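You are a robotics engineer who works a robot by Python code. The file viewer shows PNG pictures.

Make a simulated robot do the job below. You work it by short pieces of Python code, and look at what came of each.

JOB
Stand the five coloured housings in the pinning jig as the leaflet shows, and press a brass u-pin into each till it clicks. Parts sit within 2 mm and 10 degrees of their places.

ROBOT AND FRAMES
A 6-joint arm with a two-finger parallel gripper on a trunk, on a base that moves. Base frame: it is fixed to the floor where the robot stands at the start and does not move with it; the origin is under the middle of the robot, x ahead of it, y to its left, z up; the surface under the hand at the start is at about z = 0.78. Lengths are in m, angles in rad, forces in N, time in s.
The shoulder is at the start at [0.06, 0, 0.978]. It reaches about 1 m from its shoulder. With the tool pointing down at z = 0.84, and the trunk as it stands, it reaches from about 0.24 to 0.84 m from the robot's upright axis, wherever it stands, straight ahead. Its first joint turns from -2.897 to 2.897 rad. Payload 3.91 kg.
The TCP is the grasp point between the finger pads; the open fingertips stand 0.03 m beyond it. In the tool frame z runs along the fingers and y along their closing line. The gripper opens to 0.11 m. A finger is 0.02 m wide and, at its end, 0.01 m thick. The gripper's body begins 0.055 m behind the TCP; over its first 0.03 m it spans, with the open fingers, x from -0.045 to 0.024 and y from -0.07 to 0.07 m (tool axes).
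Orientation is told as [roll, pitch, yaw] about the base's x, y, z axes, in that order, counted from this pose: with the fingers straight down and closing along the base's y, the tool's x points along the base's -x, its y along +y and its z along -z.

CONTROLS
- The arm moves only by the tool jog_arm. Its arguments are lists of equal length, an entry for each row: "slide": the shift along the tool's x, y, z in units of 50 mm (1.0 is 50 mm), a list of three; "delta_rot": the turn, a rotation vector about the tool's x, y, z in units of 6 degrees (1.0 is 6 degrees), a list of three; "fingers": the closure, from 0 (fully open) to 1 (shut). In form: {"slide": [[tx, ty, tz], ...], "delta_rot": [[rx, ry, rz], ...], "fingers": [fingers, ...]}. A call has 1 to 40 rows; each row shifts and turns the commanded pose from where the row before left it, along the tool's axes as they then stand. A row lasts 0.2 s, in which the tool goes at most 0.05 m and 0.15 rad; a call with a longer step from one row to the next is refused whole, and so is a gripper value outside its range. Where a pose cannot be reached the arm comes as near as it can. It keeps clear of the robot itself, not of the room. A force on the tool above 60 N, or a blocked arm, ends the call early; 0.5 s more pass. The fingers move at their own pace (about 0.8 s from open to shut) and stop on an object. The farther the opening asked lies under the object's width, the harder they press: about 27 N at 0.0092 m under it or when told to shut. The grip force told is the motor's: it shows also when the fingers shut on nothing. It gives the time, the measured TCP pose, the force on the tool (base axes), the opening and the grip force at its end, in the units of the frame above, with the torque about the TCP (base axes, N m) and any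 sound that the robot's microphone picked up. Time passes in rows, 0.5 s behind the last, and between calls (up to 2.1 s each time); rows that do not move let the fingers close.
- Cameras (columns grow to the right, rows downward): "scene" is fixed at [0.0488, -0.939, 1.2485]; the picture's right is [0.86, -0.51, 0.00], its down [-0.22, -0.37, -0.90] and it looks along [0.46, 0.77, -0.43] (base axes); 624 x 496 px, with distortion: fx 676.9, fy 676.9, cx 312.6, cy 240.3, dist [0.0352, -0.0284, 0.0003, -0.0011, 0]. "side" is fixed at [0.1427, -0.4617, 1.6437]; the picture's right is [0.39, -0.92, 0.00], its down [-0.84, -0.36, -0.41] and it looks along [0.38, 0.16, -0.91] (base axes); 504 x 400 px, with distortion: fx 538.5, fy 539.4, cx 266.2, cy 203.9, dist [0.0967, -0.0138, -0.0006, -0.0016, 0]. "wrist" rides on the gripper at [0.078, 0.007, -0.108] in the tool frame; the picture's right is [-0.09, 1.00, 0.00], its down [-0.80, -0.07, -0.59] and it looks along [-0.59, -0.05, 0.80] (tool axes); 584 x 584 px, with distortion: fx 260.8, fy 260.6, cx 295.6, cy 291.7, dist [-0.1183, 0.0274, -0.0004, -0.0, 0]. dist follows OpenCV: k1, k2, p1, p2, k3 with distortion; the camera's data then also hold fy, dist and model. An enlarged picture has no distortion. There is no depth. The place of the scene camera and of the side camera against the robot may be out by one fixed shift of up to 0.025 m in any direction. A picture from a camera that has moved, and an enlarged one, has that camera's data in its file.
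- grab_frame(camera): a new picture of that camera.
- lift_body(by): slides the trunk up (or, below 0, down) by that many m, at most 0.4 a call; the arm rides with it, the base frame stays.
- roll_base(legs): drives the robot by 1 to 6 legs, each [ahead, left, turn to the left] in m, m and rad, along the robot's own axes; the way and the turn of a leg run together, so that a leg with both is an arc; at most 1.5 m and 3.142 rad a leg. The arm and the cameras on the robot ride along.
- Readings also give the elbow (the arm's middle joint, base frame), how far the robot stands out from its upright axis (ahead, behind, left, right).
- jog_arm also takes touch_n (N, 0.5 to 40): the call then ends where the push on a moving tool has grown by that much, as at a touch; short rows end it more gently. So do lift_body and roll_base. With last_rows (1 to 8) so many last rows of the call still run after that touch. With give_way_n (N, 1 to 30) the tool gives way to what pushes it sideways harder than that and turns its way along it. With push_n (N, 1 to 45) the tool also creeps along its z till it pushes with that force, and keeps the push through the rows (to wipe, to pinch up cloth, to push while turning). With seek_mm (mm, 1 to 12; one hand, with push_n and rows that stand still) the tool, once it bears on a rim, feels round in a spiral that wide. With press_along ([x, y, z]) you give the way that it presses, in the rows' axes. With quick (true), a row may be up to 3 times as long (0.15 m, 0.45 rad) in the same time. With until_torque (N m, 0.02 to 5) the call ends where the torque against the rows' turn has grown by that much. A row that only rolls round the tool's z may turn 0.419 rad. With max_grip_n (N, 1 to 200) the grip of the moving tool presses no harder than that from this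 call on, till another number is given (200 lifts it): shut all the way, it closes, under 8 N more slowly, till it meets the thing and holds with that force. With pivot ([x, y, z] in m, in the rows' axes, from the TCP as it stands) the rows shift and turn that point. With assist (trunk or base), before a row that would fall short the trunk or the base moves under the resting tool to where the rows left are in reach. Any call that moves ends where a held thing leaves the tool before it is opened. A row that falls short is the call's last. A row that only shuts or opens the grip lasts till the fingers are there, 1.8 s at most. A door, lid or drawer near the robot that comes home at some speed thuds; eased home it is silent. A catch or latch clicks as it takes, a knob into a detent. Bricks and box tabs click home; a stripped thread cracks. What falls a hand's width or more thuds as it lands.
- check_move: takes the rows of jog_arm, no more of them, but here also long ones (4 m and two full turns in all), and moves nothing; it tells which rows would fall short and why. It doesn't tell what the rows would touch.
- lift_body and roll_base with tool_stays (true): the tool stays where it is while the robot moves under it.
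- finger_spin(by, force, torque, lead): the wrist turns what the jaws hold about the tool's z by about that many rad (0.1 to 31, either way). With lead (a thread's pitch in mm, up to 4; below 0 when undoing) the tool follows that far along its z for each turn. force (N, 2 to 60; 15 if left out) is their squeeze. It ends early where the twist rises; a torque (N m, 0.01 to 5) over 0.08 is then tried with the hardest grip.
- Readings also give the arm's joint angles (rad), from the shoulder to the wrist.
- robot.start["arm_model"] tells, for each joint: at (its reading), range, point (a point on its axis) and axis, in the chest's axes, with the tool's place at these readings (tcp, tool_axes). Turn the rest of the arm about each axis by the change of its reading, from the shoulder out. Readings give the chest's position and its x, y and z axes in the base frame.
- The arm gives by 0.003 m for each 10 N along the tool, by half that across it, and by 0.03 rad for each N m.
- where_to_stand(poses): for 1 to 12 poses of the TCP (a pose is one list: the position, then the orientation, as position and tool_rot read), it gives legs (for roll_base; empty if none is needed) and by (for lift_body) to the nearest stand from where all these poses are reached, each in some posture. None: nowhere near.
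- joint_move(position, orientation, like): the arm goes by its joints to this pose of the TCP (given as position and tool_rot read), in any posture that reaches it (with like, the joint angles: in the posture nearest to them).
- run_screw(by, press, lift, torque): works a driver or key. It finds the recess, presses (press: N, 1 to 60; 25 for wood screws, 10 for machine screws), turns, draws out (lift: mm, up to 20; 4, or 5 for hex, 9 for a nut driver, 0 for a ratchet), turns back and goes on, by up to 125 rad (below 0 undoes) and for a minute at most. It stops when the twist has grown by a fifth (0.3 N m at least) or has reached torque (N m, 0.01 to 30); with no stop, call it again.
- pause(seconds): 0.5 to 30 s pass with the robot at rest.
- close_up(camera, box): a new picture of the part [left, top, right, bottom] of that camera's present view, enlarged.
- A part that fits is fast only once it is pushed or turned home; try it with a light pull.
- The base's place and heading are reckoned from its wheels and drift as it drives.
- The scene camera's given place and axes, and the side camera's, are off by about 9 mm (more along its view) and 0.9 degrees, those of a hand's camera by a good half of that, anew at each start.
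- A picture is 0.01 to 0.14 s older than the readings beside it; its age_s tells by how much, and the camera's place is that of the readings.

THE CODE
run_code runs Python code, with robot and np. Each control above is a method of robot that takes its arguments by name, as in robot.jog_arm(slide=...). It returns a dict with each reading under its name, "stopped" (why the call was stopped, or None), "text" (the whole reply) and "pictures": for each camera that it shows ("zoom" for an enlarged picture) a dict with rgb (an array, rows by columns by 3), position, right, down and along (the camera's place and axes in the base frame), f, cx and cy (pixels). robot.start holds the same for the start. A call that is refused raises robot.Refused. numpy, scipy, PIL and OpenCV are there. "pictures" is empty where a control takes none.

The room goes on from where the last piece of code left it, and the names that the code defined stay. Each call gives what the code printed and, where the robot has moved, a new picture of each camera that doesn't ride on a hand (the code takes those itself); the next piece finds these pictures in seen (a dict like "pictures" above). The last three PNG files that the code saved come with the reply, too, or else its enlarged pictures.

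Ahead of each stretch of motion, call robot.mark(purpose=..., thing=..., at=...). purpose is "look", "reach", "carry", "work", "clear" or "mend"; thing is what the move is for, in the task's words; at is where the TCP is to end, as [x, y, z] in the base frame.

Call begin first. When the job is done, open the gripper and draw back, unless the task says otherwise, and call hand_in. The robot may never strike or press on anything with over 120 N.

Request:
begin()

```text
The code runs in /workdir/runs/start0.
time_s: 0.0
position: [0.3778, -0.2231, 1.0932]
tool_rot: [0.0, 0.0, 0.0]
ft_force: [0.7, -0.3, 0.4]
torque: [0.0, 0.0, -0.01]
width: 0.11
gripper_force: 0.1
joint angles: [0.443, 0.199, 0.0, 1.543, 0.0, 1.4, -0.443]
elbow: [0.0922, -0.018, 1.4112]
trunk travel left (down, up): [-0.393, 0.147]
robot x, y, heading: [0.0008, 0.003, -0.002]
stands out: [0.452, 0.28, 0.28, 0.293]
chest position: [0.0008, -0.0014, 0.9787]
chest axes: [[1.0, 0.0, -0.0003], [0.0, 1.0, 0.0005], [0.0003, -0.0005, 1.0]]
at 0 s; pictures: scene, side
```

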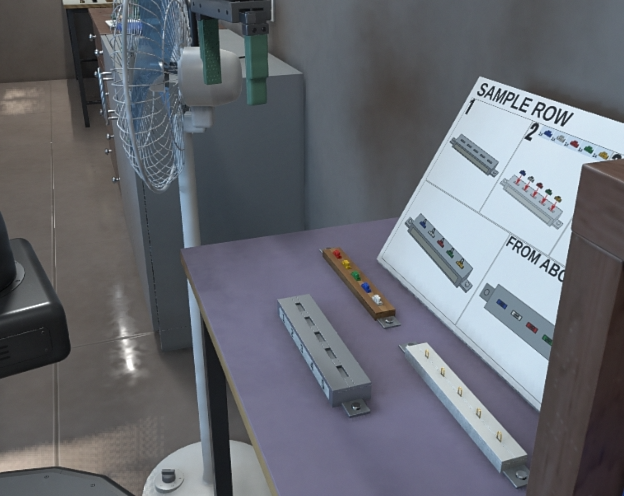

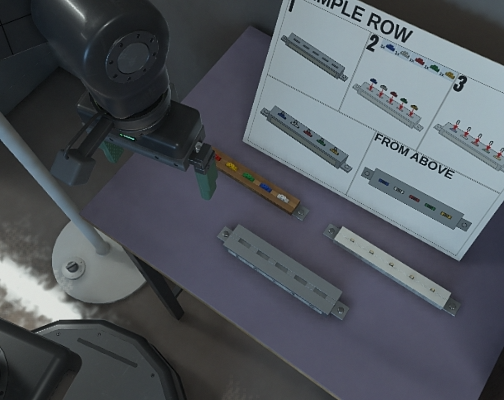

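```python
from PIL import Image
import cv2
print(robot.start.keys())
print(robot.start['arm_model'])
def save(p,name): Image.fromarray(p['rgb']).save(name)
def zoom(cam,box,name=None):
    r=robot.close_up(camera=cam,box=box)
    p=r['pictures']['zoom']
    if name: save(p,name)
    return p
a=zoom('side',[240,0,504,264],'a.png')
print({k:v for k,v in a.items() if k!='rgb'},a['rgb'].shape)
b=zoom('scene',[370,70,624,370],'b.png')
r=robot.grab_frame(camera='wrist'); save(r['pictures']['wrist'],'w.png')
print({k:v for k,v in r['pictures']['wrist'].items() if k!='rgb'})
```

```text
dict_keys(['stopped', 'text', 'time_s', 'position', 'tool_rot', 'ft_force', 'torque', 'width', 'gripper_force', 'joint angles', 'elbow', 'trunk travel left (down, up)', 'robot x, y, heading', 'stands out', 'chest position', 'chest axes', 'pictures', 'arm_model'])
{'at': [0.44331, 0.19897, 0.0, 1.54357, 0.0, 1.39888, -0.44331], 'range': [[-2.86234, 2.86234], [-1.46608, 2.05949], [0.0, 0.0], [0.03491, 2.6529], [-2.86234, 2.86234], [-2.00713, 2.00713], [-3.00197, 3.00197]], 'point': [[0.0597, 0.0004, -0.1799], [0.0597, 0.0005, 0.0001], [0.0827, -0.0104, 0.1266], [0.0921, -0.0147, 0.4316], [0.1869, -0.0598, 0.3626], [0.3769, -0.2221, 0.3209], [0.3769, -0.2221, 0.2509]], 'axis': [[0.0003, -0.0005, -1.0], [0.429, 0.9033, -0.0003], [0.0, 0.0, 0.0], [0.429, 0.9033, -0.0003], [0.8901, -0.4227, -0.1705], [0.429, 0.9033, -0.0004], [0.0003, -0.0006, -1.0]], 'slides': [False, False, False, False, False, False, False], 'tcp': [0.3769, -0.2222, 0.1159], 'tool_axes': [[-1.0, 0.0, -0.0003], [0.0, 1.0, -0.0006], [0.0003, -0.0006, -1.0]]}
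{'position': array([ 0.1427, -0.4617,  1.6437]), 'right': array([ 0.3945, -0.9189,  0.    ]), 'down': array([-0.8364, -0.359 , -0.4142]), 'along': array([ 0.3806,  0.1634, -0.9102]), 'f': 817.3, 'cx': 109.2, 'cy': 304.5, 'age_s': 0.105} (396, 504, 3)
{'position': array([ 0.3003, -0.2158,  1.2008]), 'right': array([8.770e-02, 9.961e-01, 2.000e-04]), 'down': array([ 0.8012, -0.0707,  0.5943]), 'along': array([ 0.592 , -0.0519, -0.8042]), 'f': 260.8, 'cx': 295.6, 'cy': 291.7, 'fy': 260.6, 'dist': array([-0.1183,  0.0274, -0.0004, -0.    ,  0.    ]), 'model': 'radial', 'age_s': 0.104}
at 0 s; pictures: a.png, b.png, w.png
```

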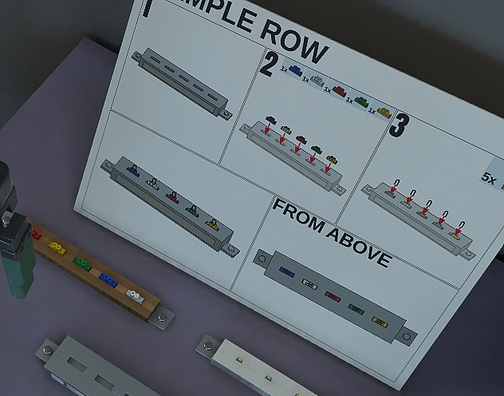

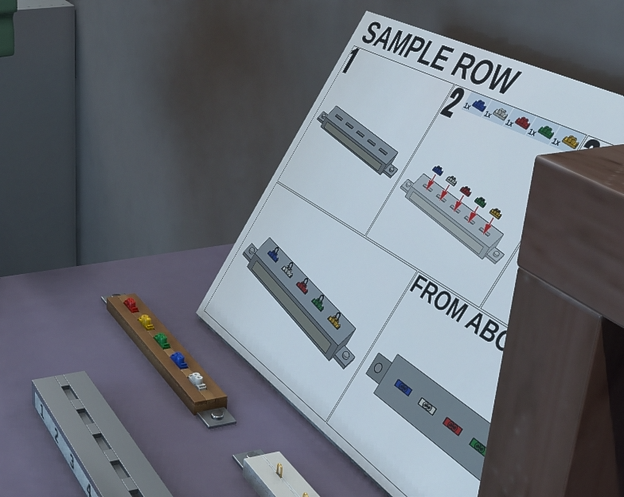

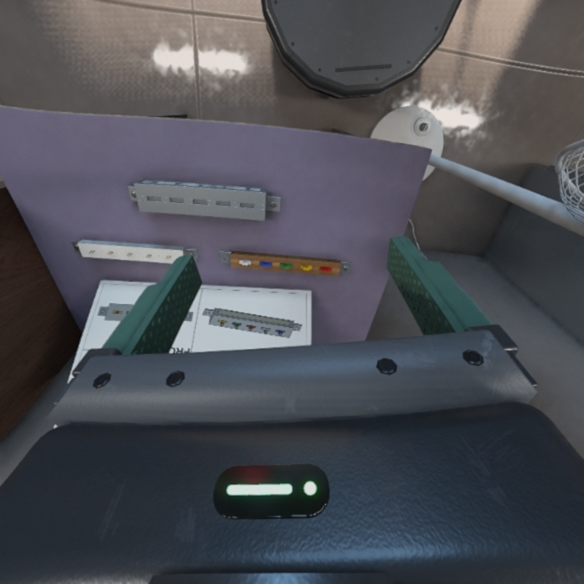

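```python
a=zoom('side',[355,150,475,245],'a.png')
b=zoom('side',[350,25,470,135],'b.png')
c=zoom('side',[420,85,504,185],'c.png')
```

```text
at 0 s; pictures: a.png, b.png, c.png
```

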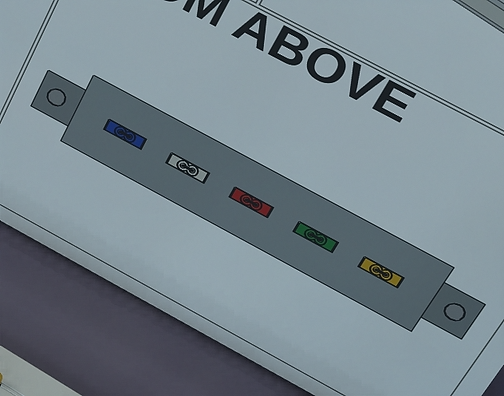

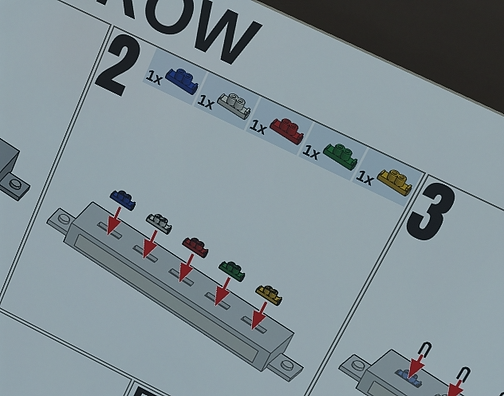

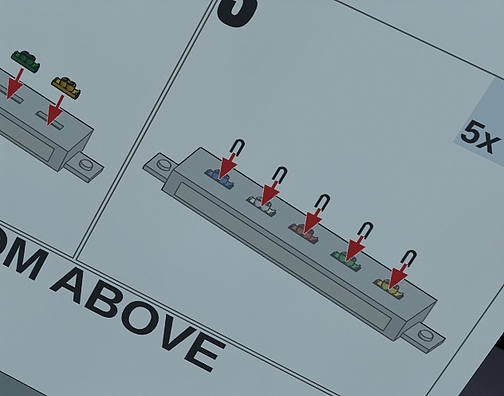

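```python
a=zoom('scene',[520,110,624,190],'a.png')
b=zoom('scene',[490,160,580,232],'b.png')
c=zoom('scene',[395,205,495,295],'c.png')
```

```text
at 0 s; pictures: a.png, b.png, c.png
```

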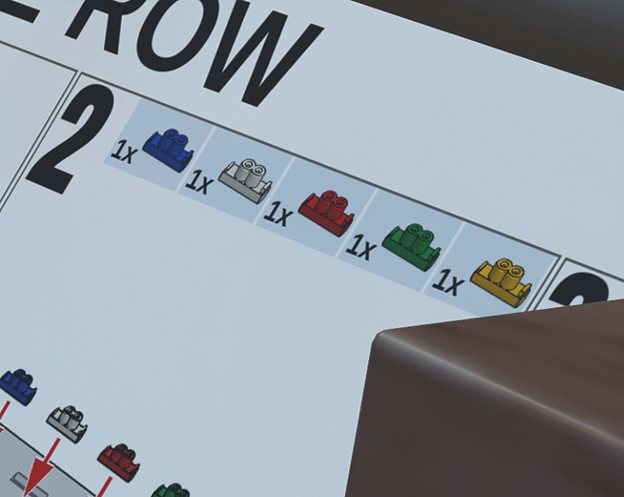

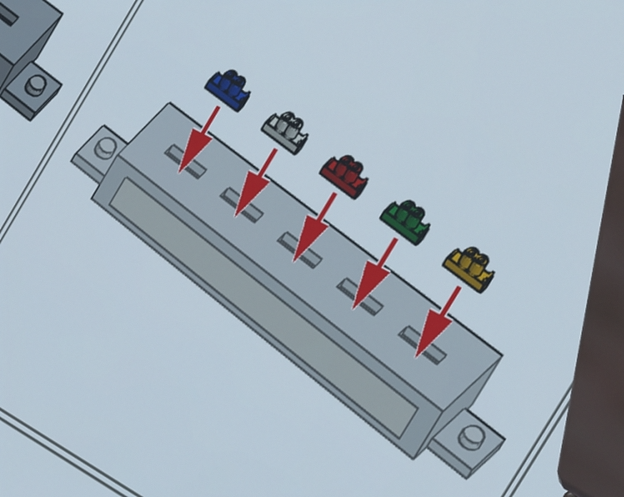

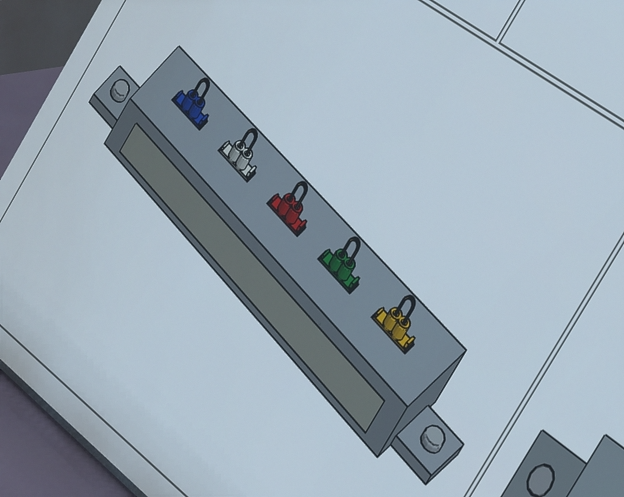

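```python
a=zoom('scene',[310,240,414,330],'a.png')
b=zoom('scene',[255,285,405,425],'b.png')
c=zoom('scene',[395,335,535,465],'c.png')
```

```text
at 0 s; pictures: a.png, b.png, c.png
```

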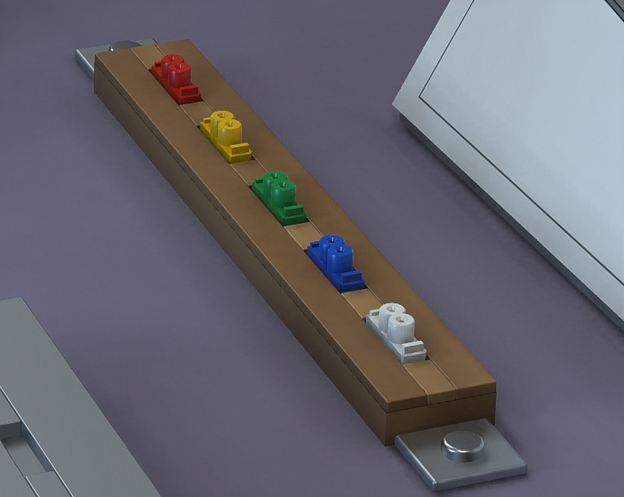

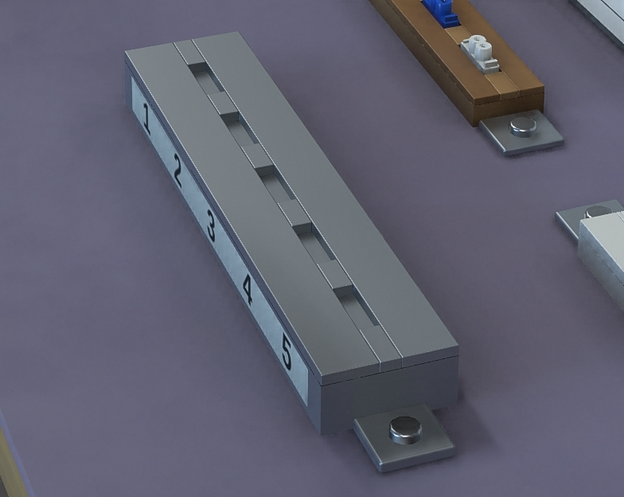

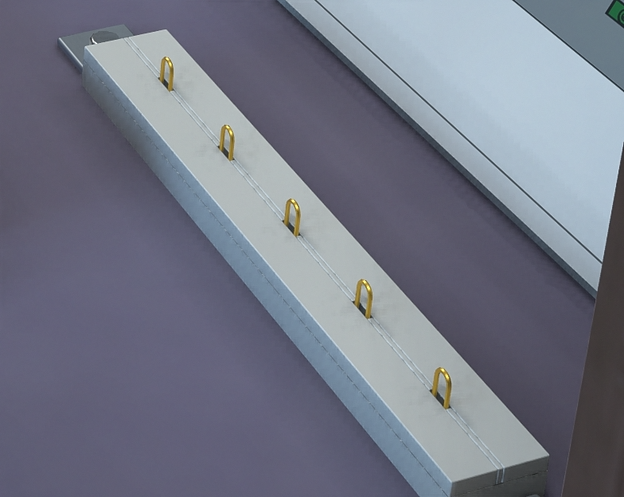

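```python
Z={}
Z['sc_h']=a;Z['sc_j']=b;Z['sc_p']=c
Z['sd_h']=zoom('side',[208,142,313,226],'a.png')
Z['sd_j']=zoom('side',[212,215,352,326],'b.png')
Z['sd_p']=zoom('side',[322,213,462,324],'c.png')
for k,p in Z.items(): print(k,{kk:v for kk,v in p.items() if kk!='rgb'},p['rgb'].shape)
```

```text
sc_h {'position': array([ 0.0488, -0.939 ,  1.2485]), 'right': array([ 0.8579, -0.5138,  0.    ]), 'down': array([-0.2205, -0.3681, -0.9033]), 'along': array([ 0.4641,  0.7749, -0.4291]), 'f': 3738.5, 'cx': 39.3, 'cy': 1.7, 'age_s': 0.084} (497, 624, 3)
sc_j {'position': array([ 0.0488, -0.939 ,  1.2485]), 'right': array([ 0.8579, -0.5138,  0.    ]), 'down': array([-0.2205, -0.3681, -0.9033]), 'along': array([ 0.4641,  0.7749, -0.4291]), 'f': 2409.4, 'cx': 249.9, 'cy': -159.1, 'age_s': 0.084} (497, 624, 3)
sc_p {'position': array([ 0.0488, -0.939 ,  1.2485]), 'right': array([ 0.8579, -0.5138,  0.    ]), 'down': array([-0.2205, -0.3681, -0.9033]), 'along': array([ 0.4641,  0.7749, -0.4291]), 'f': 2597.5, 'cx': -271.3, 'cy': -362.2, 'age_s': 0.084} (497, 624, 3)
sd_h {'position': array([ 0.1427, -0.4617,  1.6437]), 'right': array([ 0.3945, -0.9189,  0.    ]), 'down': array([-0.8364, -0.359 , -0.4142]), 'along': array([ 0.3806,  0.1634, -0.9102]), 'f': 2542.6, 'cx': 278.5, 'cy': 291.3, 'age_s': 0.105} (396, 504, 3)
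sd_j {'position': array([ 0.1427, -0.4617,  1.6437]), 'right': array([ 0.3945, -0.9189,  0.    ]), 'down': array([-0.8364, -0.359 , -0.4142]), 'along': array([ 0.3806,  0.1634, -0.9102]), 'f': 1931.6, 'cx': 195.4, 'cy': -40.0, 'age_s': 0.105} (396, 504, 3)
sd_p {'position': array([ 0.1427, -0.4617,  1.6437]), 'right': array([ 0.3945, -0.9189,  0.    ]), 'down': array([-0.8364, -0.359 , -0.4142]), 'along': array([ 0.3806,  0.1634, -0.9102]), 'f': 1931.6, 'cx': -195.3, 'cy': -32.6, 'age_s': 0.105} (396, 504, 3)
at 0 s; pictures: a.png, b.png, c.png
```

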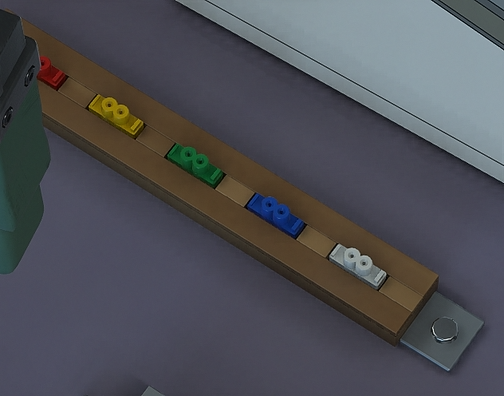

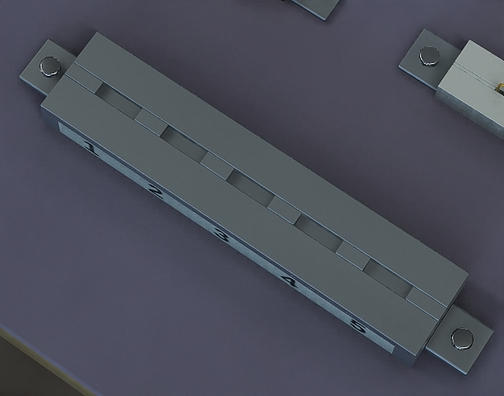

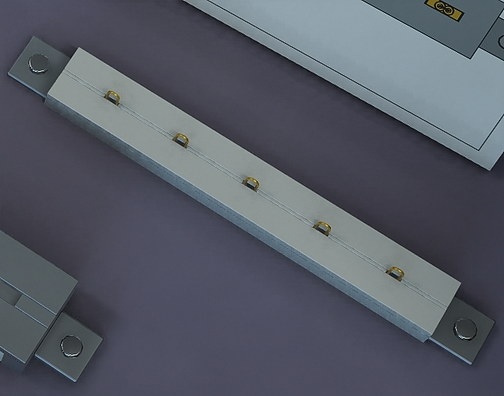

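```python
Z['w_h']=zoom('wrist',[215,195,355,335],'a.png')
Z['w_j']=zoom('wrist',[122,120,287,285],'b.png')
Z['w_p']=zoom('wrist',[65,185,205,325],'c.png')
for k,p in Z.items(): print(k,{kk:v for kk,v in p.items() if kk!='rgb'},p['rgb'].shape)
```

```text
sc_h {'position': array([ 0.0488, -0.939 ,  1.2485]), 'right': array([ 0.8579, -0.5138,  0.    ]), 'down': array([-0.2205, -0.3681, -0.9033]), 'along': array([ 0.4641,  0.7749, -0.4291]), 'f': 3738.5, 'cx': 39.3, 'cy': 1.7, 'age_s': 0.084} (497, 624, 3)
sc_j {'position': array([ 0.0488, -0.939 ,  1.2485]), 'right': array([ 0.8579, -0.5138,  0.    ]), 'down': array([-0.2205, -0.3681, -0.9033]), 'along': array([ 0.4641,  0.7749, -0.4291]), 'f': 2409.4, 'cx': 249.9, 'cy': -159.1, 'age_s': 0.084} (497, 624, 3)
sc_p {'position': array([ 0.0488, -0.939 ,  1.2485]), 'right': array([ 0.8579, -0.5138,  0.    ]), 'down': array([-0.2205, -0.3681, -0.9033]), 'along': array([ 0.4641,  0.7749, -0.4291]), 'f': 2597.5, 'cx': -271.3, 'cy': -362.2, 'age_s': 0.084} (497, 624, 3)
sd_h {'position': array([ 0.1427, -0.4617,  1.6437]), 'right': array([ 0.3945, -0.9189,  0.    ]), 'down': array([-0.8364, -0.359 , -0.4142]), 'along': array([ 0.3806,  0.1634, -0.9102]), 'f': 2542.6, 'cx': 278.5, 'cy': 291.3, 'age_s': 0.105} (396, 504, 3)
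sd_j {'position': array([ 0.1427, -0.4617,  1.6437]), 'right': array([ 0.3945, -0.9189,  0.    ]), 'down': array([-0.8364, -0.359 , -0.4142]), 'along': array([ 0.3806,  0.1634, -0.9102]), 'f': 1931.6, 'cx': 195.4, 'cy': -40.0, 'age_s': 0.105} (396, 504, 3)
sd_p {'position': array([ 0.1427, -0.4617,  1.6437]), 'right': array([ 0.3945, -0.9189,  0.    ]), 'down': array([-0.8364, -0.359 , -0.4142]), 'along': array([ 0.3806,  0.1634, -0.9102]), 'f': 1931.6, 'cx': -195.3, 'cy': -32.6, 'age_s': 0.105} (396, 504, 3)
w_h {'position': array([ 0.3003, -0.2158,  1.2008]), 'right': array([8.770e-02, 9.961e-01, 2.000e-04]), 'down': array([ 0.8012, -0.0707,  0.5943]), 'along': array([ 0.592 , -0.0519, -0.8042]), 'f': 1060.9, 'cx': 336.9, 'cy': 404.6, 'age_s': 0.104} (584, 584, 3)
w_j {'position': array([ 0.3003, -0.2158,  1.2008]), 'right': array([8.770e-02, 9.961e-01, 2.000e-04]), 'down': array([ 0.8012, -0.0707,  0.5943]), 'along': array([ 0.592 , -0.0519, -0.8042]), 'f': 831.3, 'cx': 611.3, 'cy': 604.8, 'age_s': 0.104} (584, 584, 3)
w_p {'position': array([ 0.3003, -0.2158,  1.2008]), 'right': array([8.770e-02, 9.961e-01, 2.000e-04]), 'down': array([ 0.8012, -0.0707,  0.5943]), 'along': array([ 0.592 , -0.0519, -0.8042]), 'f': 926.6, 'cx': 911.0, 'cy': 437.6, 'age_s': 0.104} (584, 584, 3)
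at 0 s; pictures: a.png, b.png, c.png
```

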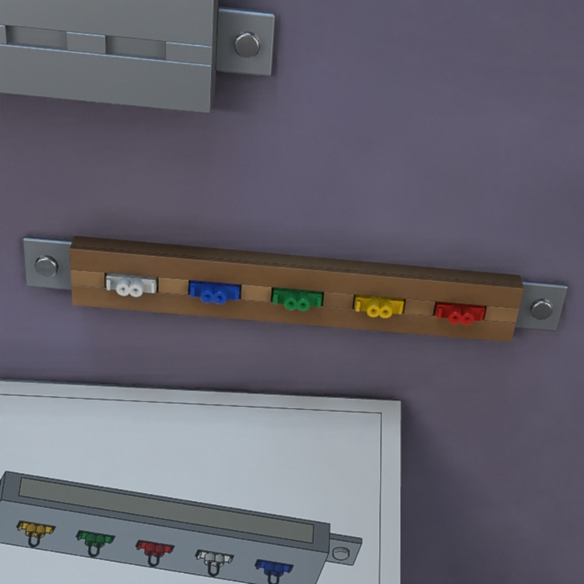

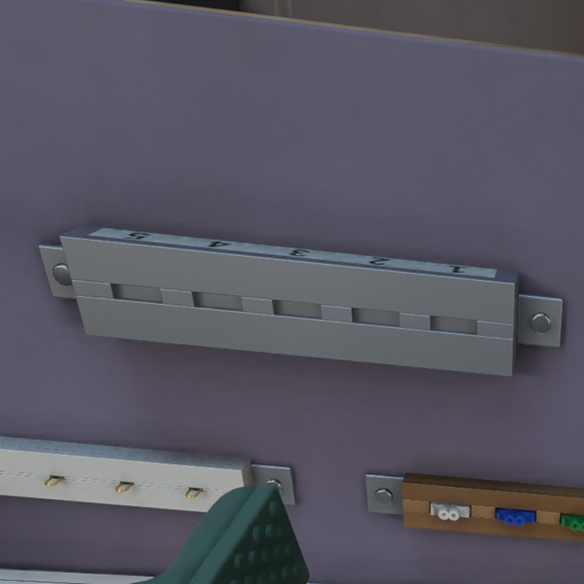

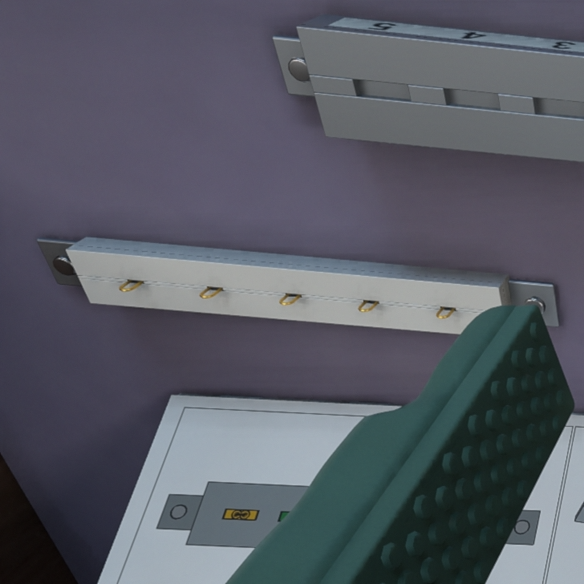

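```python
from scipy.optimize import least_squares
from scipy.spatial.transform import Rotation as Rot
np.set_printoptions(precision=4,suppress=True,linewidth=160)
def ray(p,u,v):
    d=np.array(p['right'])*(u-p['cx'])/p['f']+np.array(p['down'])*(v-p['cy'])/p['f']+np.array(p['along'])
    return np.array(p['position']),d/np.linalg.norm(d)
def tri(obs):
    A=np.zeros((3,3));b=np.zeros(3);R=[]
    for p,(u,v) in obs:
        o,d=ray(p,u,v);M=np.eye(3)-np.outer(d,d);A+=M;b+=M@o;R.append((o,M))
    X=np.linalg.solve(A,b)
    return X,[round(1000*np.linalg.norm(M@(X-o)),1) for o,M in R]
def onz(p,u,v,z):
    o,d=ray(p,u,v);return o+d*(z-o[2])/d[2]
O={'J1':dict(sc_j=(125,51),sd_j=(41,105),w_j=(515,282)),
'J2':dict(sc_j=(238,32),sd_j=(96,31),w_j=(512,376)),
'J3':dict(sc_j=(458,346),sd_j=(469,274),w_j=(86,334)),
'J4':dict(sc_j=(322,376),sd_j=(417,356),w_j=(61,236)),
'H1':dict(sc_h=(95,54),w_h=(521,289)),
'H2':dict(sc_h=(190,39),w_h=(513,341)),
'H3':dict(sc_h=(496,383),sd_h=(438,277),w_h=(73,303)),
'H4':dict(sc_h=(387,403),sd_h=(397,335),w_h=(71,249)),
'P1':dict(sc_p=(84,46),sd_p=(47,95),w_p=(501,287)),
'P2':dict(sc_p=(166,29),sd_p=(79,47)),
'P3':dict(sc_p=(549,456),sd_p=(461,282),w_p=(90,302)),
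'P4':dict(sc_p=(457,484),sd_p=(430,336),w_p=(66,250)),
'white':dict(sc_h=(397,313),sd_h=(358,259),w_h=(129,290)),
'blue':dict(sc_h=(336,244),sd_h=(275,207),w_h=(213,297)),
'green':dict(sc_h=(279,180),sd_h=(194,156),w_h=(297,304)),
'yellow':dict(sc_h=(226,119),sd_h=(115,108),w_h=(379,311)),
'red':dict(sc_h=(176,63),w_h=(461,318)),
'pin1':dict(sc_p=(167,58),sd_p=(114,92),w_p=(442,317)),
'pin3':dict(sc_p=(292,200),sd_p=(253,178),w_p=(285,304)),
'pin5':dict(sc_p=(442,369),sd_p=(398,268),w_p=(124,290)),
}
X0={}
for k,o in O.items():
    X0[k],e=tri([(Z[n],uv) for n,uv in o.items()]);print(k,X0[k],e)
```

```text
J1 [ 0.3995 -0.2711  0.8061] [np.float64(2.8), np.float64(4.1), np.float64(4.5)]
J2 [ 0.4428 -0.2792  0.8059] [np.float64(3.4), np.float64(3.9), np.float64(4.8)]
J3 [ 0.4025 -0.4774  0.8079] [np.float64(4.9), np.float64(6.4), np.float64(6.8)]
J4 [ 0.3598 -0.469   0.8076] [np.float64(4.7), np.float64(6.6), np.float64(6.9)]
H1 [ 0.5394 -0.1551  0.7952] [np.float64(3.2), np.float64(3.2)]
H2 [ 0.5679 -0.1583  0.7938] [np.float64(2.7), np.float64(2.7)]
H3 [ 0.5267 -0.3557  0.7964] [np.float64(4.3), np.float64(5.5), np.float64(5.5)]
H4 [ 0.4997 -0.3504  0.7965] [np.float64(4.5), np.float64(5.8), np.float64(6.0)]
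P1 [ 0.4828 -0.4332  0.799 ] [np.float64(4.9), np.float64(6.9), np.float64(6.7)]
P2 [ 0.5027 -0.444   0.8064] [np.float64(3.2), np.float64(3.2)]
P3 [ 0.4709 -0.6323  0.8017] [np.float64(6.8), np.float64(8.2), np.float64(7.7)]
P4 [ 0.4438 -0.6272  0.8012] [np.float64(5.6), np.float64(8.1), np.float64(8.1)]
white [ 0.5184 -0.3274  0.8038] [np.float64(4.2), np.float64(5.0), np.float64(5.2)]
blue [ 0.5256 -0.2918  0.8035] [np.float64(4.0), np.float64(4.4), np.float64(4.7)]
green [ 0.533  -0.2559  0.8029] [np.float64(3.9), np.float64(4.0), np.float64(4.3)]
yellow [ 0.5399 -0.2206  0.8029] [np.float64(3.6), np.float64(3.7), np.float64(4.1)]
red [ 0.5481 -0.1822  0.8017] [np.float64(3.1), np.float64(3.1)]
pin1 [ 0.4916 -0.4614  0.8088] [np.float64(5.4), np.float64(6.6), np.float64(6.3)]
pin3 [ 0.4771 -0.5324  0.8096] [np.float64(6.1), np.float64(7.3), np.float64(7.0)]
pin5 [ 0.4626 -0.6034  0.8105] [np.float64(6.6), np.float64(7.9), np.float64(7.5)]
at 0 s; pictures: none, as the robot has not moved
```

```python
Z['sc_f']=zoom('scene',[165,0,305,112],'a.png')
Z['w_fl']=zoom('wrist',[110,240,230,360],'b.png')
Z['w_fr']=zoom('wrist',[370,220,490,340],'c.png')
```

```text
at 0 s; pictures: a.png, b.png, c.png
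```

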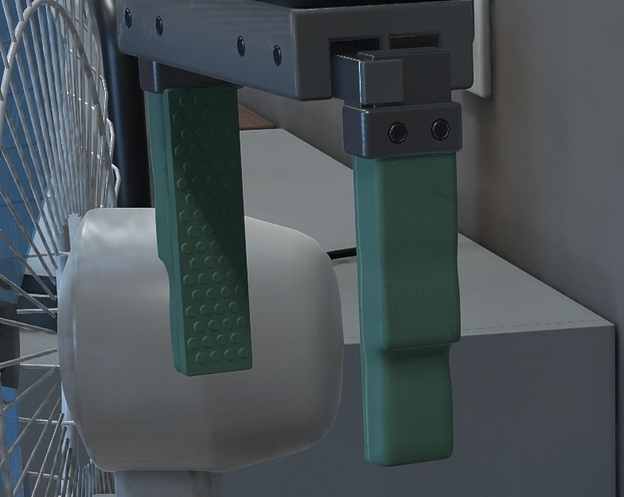

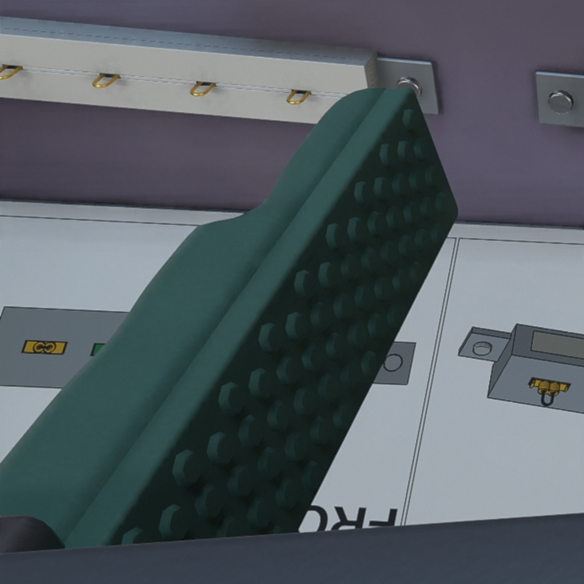

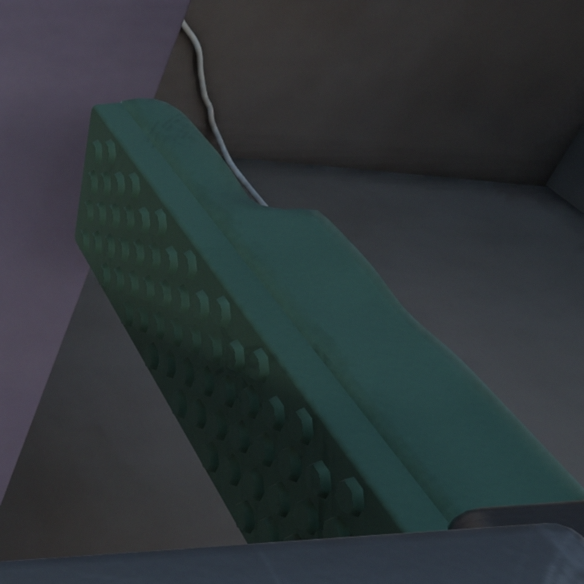

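```python
Z['sc_h1']=zoom('scene',[355,280,393,310],'a.png')
Z['sc_p5']=zoom('scene',[480,420,518,450],'b.png')
Z['sd_h1']=zoom('side',[256,178,294,208],'c.png')
for k in ['sc_h1','sc_p5','sd_h1']: print(k,{kk:v for kk,v in Z[k].items() if kk in('f','cx','cy')})
```

```text
sc_h1 {'f': 10496.5, 'cx': -640.0, 'cy': -599.3}
sc_p5 {'f': 10496.5, 'cx': -2567.4, 'cy': -2757.2}
sd_h1 {'f': 7110.9, 'cx': 135.6, 'cy': 341.1}
at 0 s; pictures: a.png, b.png, c.png
```

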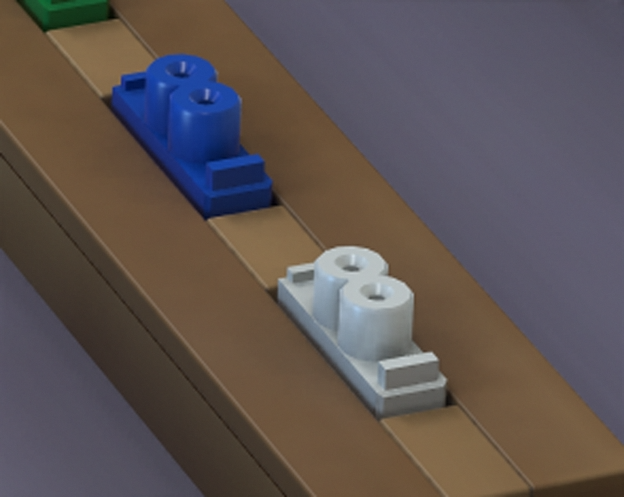

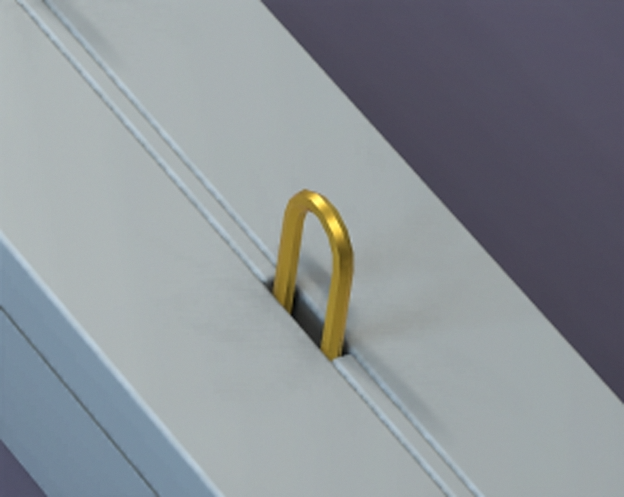

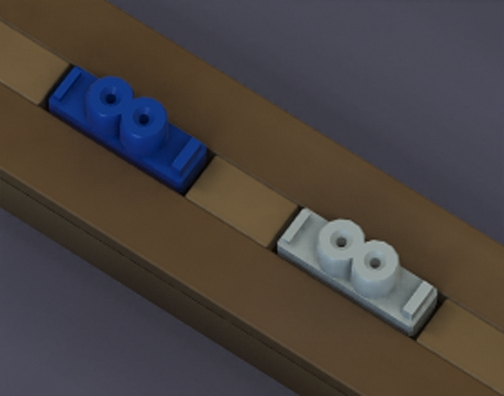

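```python
def undist(p,u,v):
    K=np.array([[p['f'],0,p['cx']],[0,p.get('fy',p['f']),p['cy']],[0,0,1]])
    x=cv2.undistortPoints(np.array([[[u,v]]],float),K,np.array(p['dist'],float))[0,0]
    return x[0]*p['f']+p['cx'],x[1]*p['f']+p['cy']
S=robot.start['pictures'];print(S.keys())
W0=robot.grab_frame(camera='wrist')['pictures']['wrist']
L0,e=tri([(S['scene'],undist(S['scene'],378,260)),(S['side'],undist(S['side'],243,139)),(Z['w_h'],(401,401))]);print(L0,e)
th=np.radians(-11.5);U=np.array([np.cos(th),np.sin(th),0]);V=np.array([-np.sin(th),np.cos(th),0])
o,d=ray(S['scene'],*undist(S['scene'],480,77));L1=o+d*((L0-o)@V)/(d@V);print(L1,(L1-L0)@U,(L1-L0)[2])
for k in X0: print(k,round(X0[k]@U,4),round(X0[k]@V,4))
print('leaf',L0@U,L0@V)
# fan base knob
print(tri([(S['scene'],undist(S['scene'],168,475)),(S['side'],undist(S['side'],72,267)),(W0,undist(W0,423,127))]))
# fan hub
print(tri([(S['scene'],undist(S['scene'],160,190)),(W0,undist(W0,560,180))]))
```

```text
dict_keys(['scene', 'wrist', 'side'])
[ 0.6033 -0.213   0.786 ] [np.float64(4.5), np.float64(4.0), np.float64(2.8)]
[ 0.7396 -0.2407  1.0477] 0.13902647859052486 0.2617318810729039
J1 0.4455 -0.186
J2 0.4896 -0.1853
J3 0.4896 -0.3876
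J4 0.4461 -0.3879
H1 0.5595 -0.0445
H2 0.5881 -0.0419
H3 0.5871 -0.2435
H4 0.5596 -0.2437
P1 0.5595 -0.3282
P2 0.5811 -0.3348
P3 0.5875 -0.5257
P4 0.5599 -0.5262
white 0.5733 -0.2175
blue 0.5732 -0.1811
green 0.5733 -0.1445
yellow 0.5731 -0.1086
red 0.5734 -0.0693
pin1 0.5737 -0.3542
pin3 0.5737 -0.4266
pin5 0.5736 -0.4991
leaf 0.6336875919808408 -0.0884168562554201
(array([0.3836, 0.281 , 0.0538]), [np.float64(2.8), np.float64(2.7), np.float64(5.4)])
(array([0.4094, 0.2009, 0.7981]), [np.float64(3.3), np.float64(3.3)])
at 0 s; pictures: none, as the robot has not moved
```

```python
R0=np.diag([-1.,1,-1])
def Rof(rpy): return Rot.from_euler('xyz',rpy).as_matrix()@R0
def loc(X): return np.array([X@U,X@V,X[2]])
def glob(l): return l[0]*U+l[1]*V+np.array([0,0,l[2]])
YAW=np.radians(-101.5);RG=Rof([0,0,YAW])
ST=dict(p=np.array(robot.start['position'],float),R=Rof(robot.start['tool_rot']),g=0.0,r=robot.start)
LOG=[]
def clos(w): return float(np.clip(1-w/0.11,0,1))
def rows_for(Ps,Rs,Gs):
    p,R=ST['p'].copy(),ST['R'].copy();sl=[];dr=[]
    for P,Q in zip(Ps,Rs):
        sl.append((R.T@(P-p)/0.05).tolist());dr.append((Rot.from_matrix(R.T@Q).as_rotvec()/np.radians(6)).tolist());p,R=P,Q
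    return dict(slide=sl,delta_rot=dr,fingers=[float(g) for g in Gs])
def show(r):
    print('t',r['time_s'],'loc',loc(np.array(r['position'])),'cmd',loc(ST['p']),'rot',np.round(np.degrees(r['tool_rot']),2),'F(uvz)',np.round(loc(np.array(r['ft_force'])),1),'T',r['torque'],'w',r['width'],'gf',r['gripper_force'],'stop',r['stopped'],{k:r[k] for k in r if 'sound' in k or 'mean' in k})
def run(Ps,Rs,Gs,**kw):
    r=robot.jog_arm(**rows_for(Ps,Rs,Gs),**kw)
    ST.update(p=np.array(Ps[-1],float),R=Rs[-1],g=Gs[-1],r=r);LOG.append((ST['p'].copy(),ST['R'].copy(),r));show(r)
    return r
def plan(way,R=None,g=None,vmax=0.04,nmin=2,rad=0.02,gspan=(0,1)):
    pts=[ST['p']]+[np.array(w,float) for w in way]
    dense=[pts[0]]
    for i in range(1,len(pts)-1):
        a,b,c=pts[i-1],pts[i],pts[i+1];la,lc=np.linalg.norm(b-a),np.linalg.norm(c-b)
        s=b+(a-b)/la*min(rad,la*0.5);e=b+(c-b)/lc*min(rad,lc*0.5)
        for t in np.linspace(0,1,15): dense.append((1-t)**2*s+2*t*(1-t)*b+t*t*e)
    dense.append(pts[-1]);dense=np.array(dense)
    s=np.r_[0,np.cumsum(np.linalg.norm(np.diff(dense,axis=0),axis=1)+1e-12)]
    R=ST['R'] if R is None else R;g=ST['g'] if g is None else g
    rv=Rot.from_matrix(R@ST['R'].T).as_rotvec()
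    n=int(max(nmin,np.ceil(1.5*s[-1]/vmax),np.ceil(1.5*np.linalg.norm(rv)/0.145)))
    t=np.arange(1,n+1)/n;f=3*t*t-2*t**3
    Ps=[np.array([np.interp(x*s[-1],s,dense[:,k]) for k in range(3)]) for x in f]
    Rs=[Rot.from_rotvec(rv*x).as_matrix()@ST['R'] for x in f]
    Gs=[g if x>=gspan[0] else ST['g'] for x in f]
    return Ps,Rs,Gs
def move(way,R=None,g=None,vmax=0.04,nmin=2,rad=0.02,gspan=(0,1),**kw):
    return run(*plan(way,R,g,vmax,nmin,rad,gspan),**kw)
tgt=glob([0.573,-0.181,0.870])
pl=plan([tgt+[0,0,0.05],tgt],RG,clos(0.024),rad=0.05,gspan=(0.3,1))
print(robot.check_move(**rows_for(*pl))['text'])
```

```text
every row is in reach
at 0 s; pictures: scene, side
```

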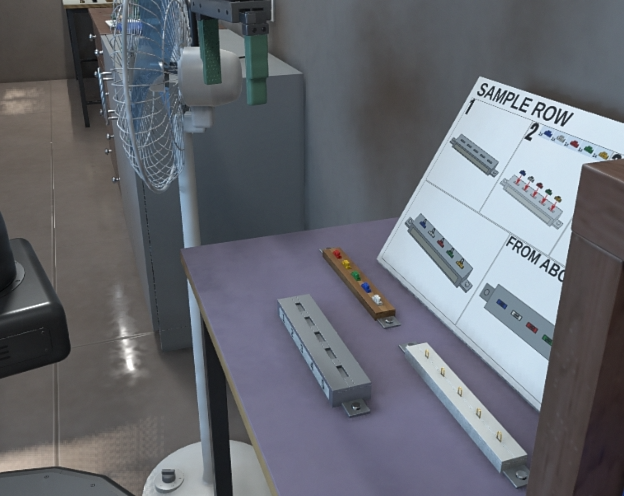

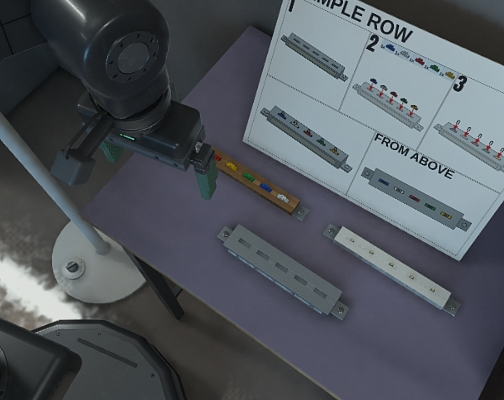

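```python
import time
TILE={'scene':(98,78),'side':(80,63),'wrist':(90,90)};F0={'scene':676.9,'side':538.5,'wrist':260.8};SZ={'scene':(624,496),'side':(504,400),'wrist':(584,584)}
def mosaic(cam,box):
    tw,thh=TILE[cam];l,t,r,b=box
    nx=max(1,int(np.ceil((r-l-4)/(tw-4))));ny=max(1,int(np.ceil((b-t-4)/(thh-4))))
    ts=[zoom(cam,[int(x),int(y),int(x)+tw,int(y)+thh]) for y in np.linspace(t,max(t,b-thh),ny) for x in np.linspace(l,max(l,r-tw),nx)]
    f=F0[cam]*6
    x0=min(-p['cx']/p['f'] for p in ts);x1=max((p['rgb'].shape[1]-p['cx'])/p['f'] for p in ts)
    y0=min(-p['cy']/p['f'] for p in ts);y1=max((p['rgb'].shape[0]-p['cy'])/p['f'] for p in ts)
    Wd,H=int((x1-x0)*f),int((y1-y0)*f);cx,cy=-x0*f,-y0*f
    acc=np.zeros((H,Wd,3),np.float32);ws=np.zeros((H,Wd),np.float32)
    for p in ts:
        s=f/p['f'];M=np.array([[s,0,cx-s*p['cx']],[0,s,cy-s*p['cy']]]);h,w=p['rgb'].shape[:2]
        wt=np.minimum.outer(np.minimum(np.arange(h),np.arange(h)[::-1]),np.minimum(np.arange(w),np.arange(w)[::-1])).astype(np.float32).clip(2,30)-2
        ww=cv2.warpAffine(wt,M,(Wd,H));acc+=cv2.warpAffine(p['rgb'].astype(np.float32),M,(Wd,H),flags=cv2.INTER_CUBIC)*ww[...,None];ws+=ww
    o={k:np.array(ts[0][k]) for k in('position','right','down','along')};o.update(f=f,cx=cx,cy=cy,cam=cam,rgb=(acc/np.maximum(ws,1e-6)[...,None]).clip(0,255).astype(np.uint8),rd=ST['r'],cmd=(ST['p'].copy(),ST['R'].copy()))
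    return o
t0=time.time()
M={}
M['sc']=mosaic('scene',[265,235,540,495]);print(time.time()-t0)
M['sd']=mosaic('side',[205,142,468,328]);print(time.time()-t0)
M['w0']=mosaic('wrist',[66,170,430,290]);print(time.time()-t0)
for k in M: print(k,M[k]['rgb'].shape)
```

```text
14.267494440078735
26.181811094284058
38.84416747093201
sc (1554, 1647, 3)
sd (1110, 1569, 3)
w0 (860, 2391, 3)
at 0 s; pictures: 064_zoom.png, 065_zoom.png, 066_zoom.png
```

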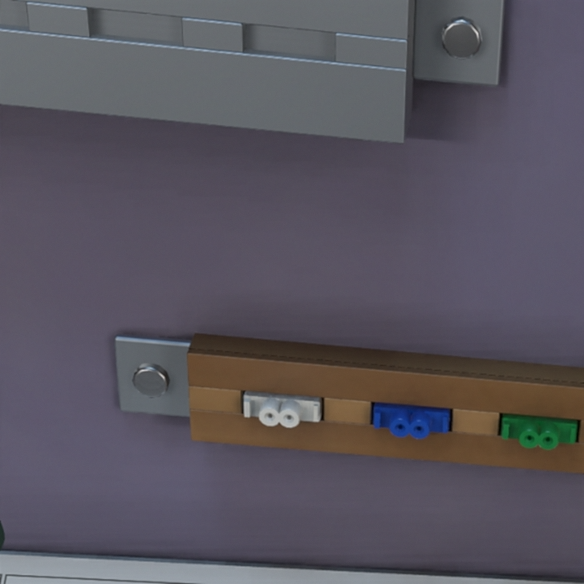

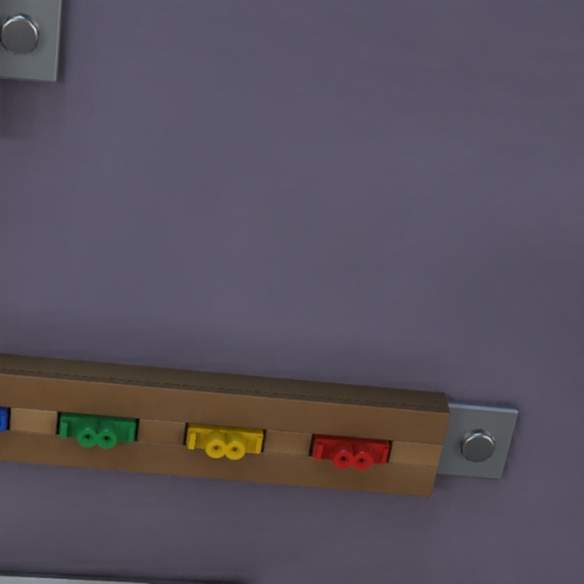

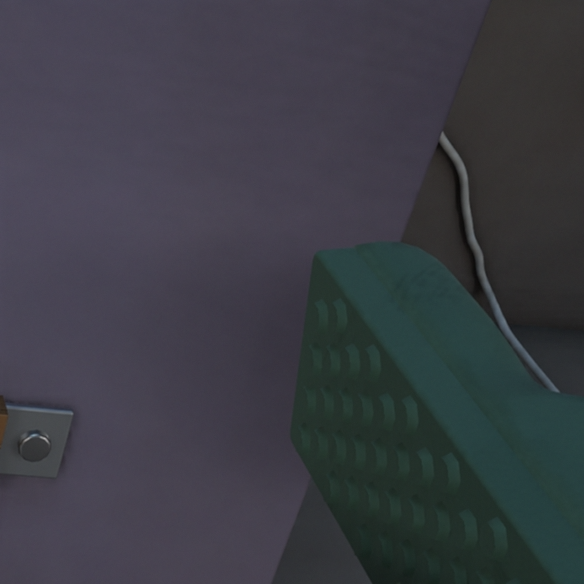

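```python
Z['sd_f']=zoom('side',[90,115,230,226])
robot.mark(purpose='reach',thing='blue housing',at=tgt.tolist())
r=run(*pl);print(r['text'])
w=robot.grab_frame(camera='wrist')['pictures']['wrist'];save(w,'w.png')
```

```text
t 4.8 loc [ 0.5722 -0.1803  0.8714] cmd [ 0.573 -0.181  0.87 ] rot [  -0.23    0.06 -101.59] F(uvz) [-0.3  0.5  0.1] T [0.04, -0.01, 0.0] w 0.0244 gf 0.0 stop None {}
time_s: 4.8
position: [0.5248, -0.2908, 0.8714]
tool_rot: [-0.004, 0.001, -1.773]
ft_force: [-0.2, 0.5, 0.1]
torque: [0.04, -0.01, 0.0]
width: 0.0244
gripper_force: 0.0
joint angles: [0.44, 0.789, 0.0, 1.361, 0.0, 0.993, 1.33]
elbow: [0.3037, -0.1137, 1.3157]
joints allow a turn about the tool's z of: [1.571, -4.189]
trunk travel left (down, up): [-0.393, 0.147]
robot x, y, heading: [0.0008, 0.003, -0.002]
stands out: [0.609, 0.28, 0.28, 0.339]
chest position: [0.0012, -0.001, 0.979]
chest axes: [[1.0, 0.0, -0.0012], [0.0, 1.0, 0.0009], [0.0012, -0.0009, 1.0]]
at 5 s; pictures: scene, side, w.png
```

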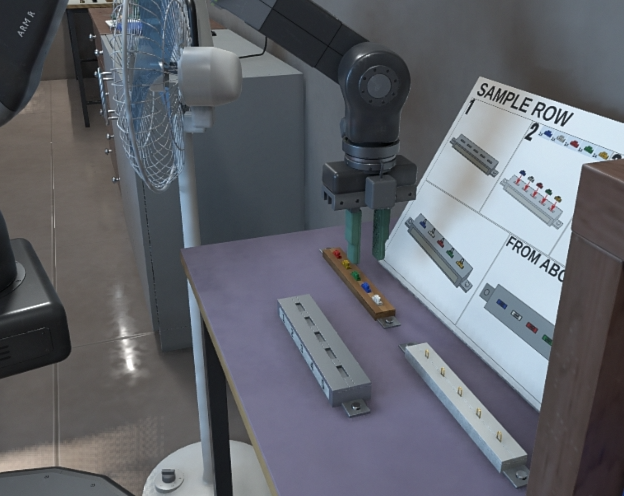

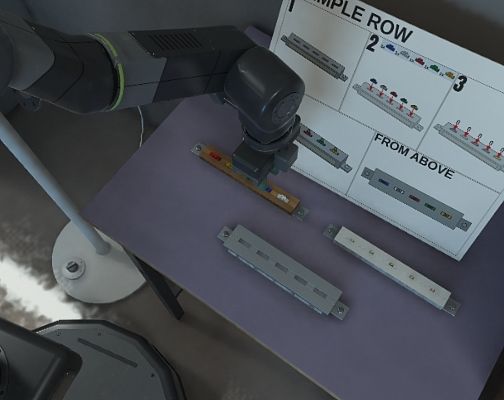

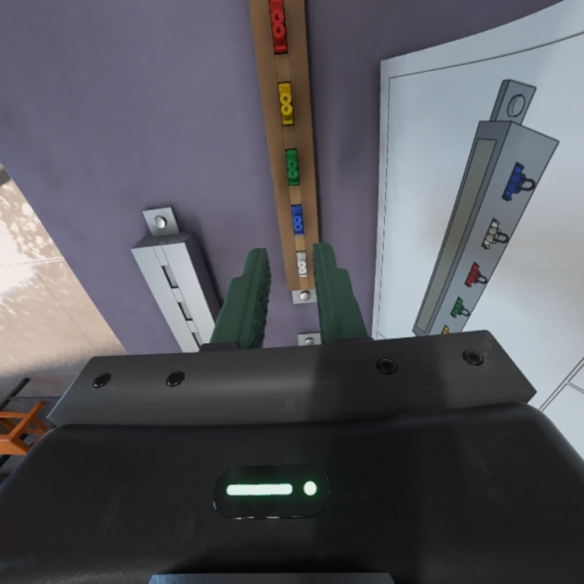

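```python
M['w1']=mosaic('wrist',[122,2,380,346])
M['sc1']=mosaic('scene',[320,205,418,283])
M['sd1']=mosaic('side',[182,135,334,228])
save(M['w1'],'a.png');save(M['sc1'],'b.png');save(M['sc'],'c.png')
for k in M: print(k,M[k]['rgb'].shape)
```

```text
sc (1554, 1647, 3)
sd (1110, 1569, 3)
w0 (860, 2391, 3)
w1 (2348, 1830, 3)
sc1 (468, 588, 3)
sd1 (556, 911, 3)
at 5 s; pictures: b.png, c.png
```

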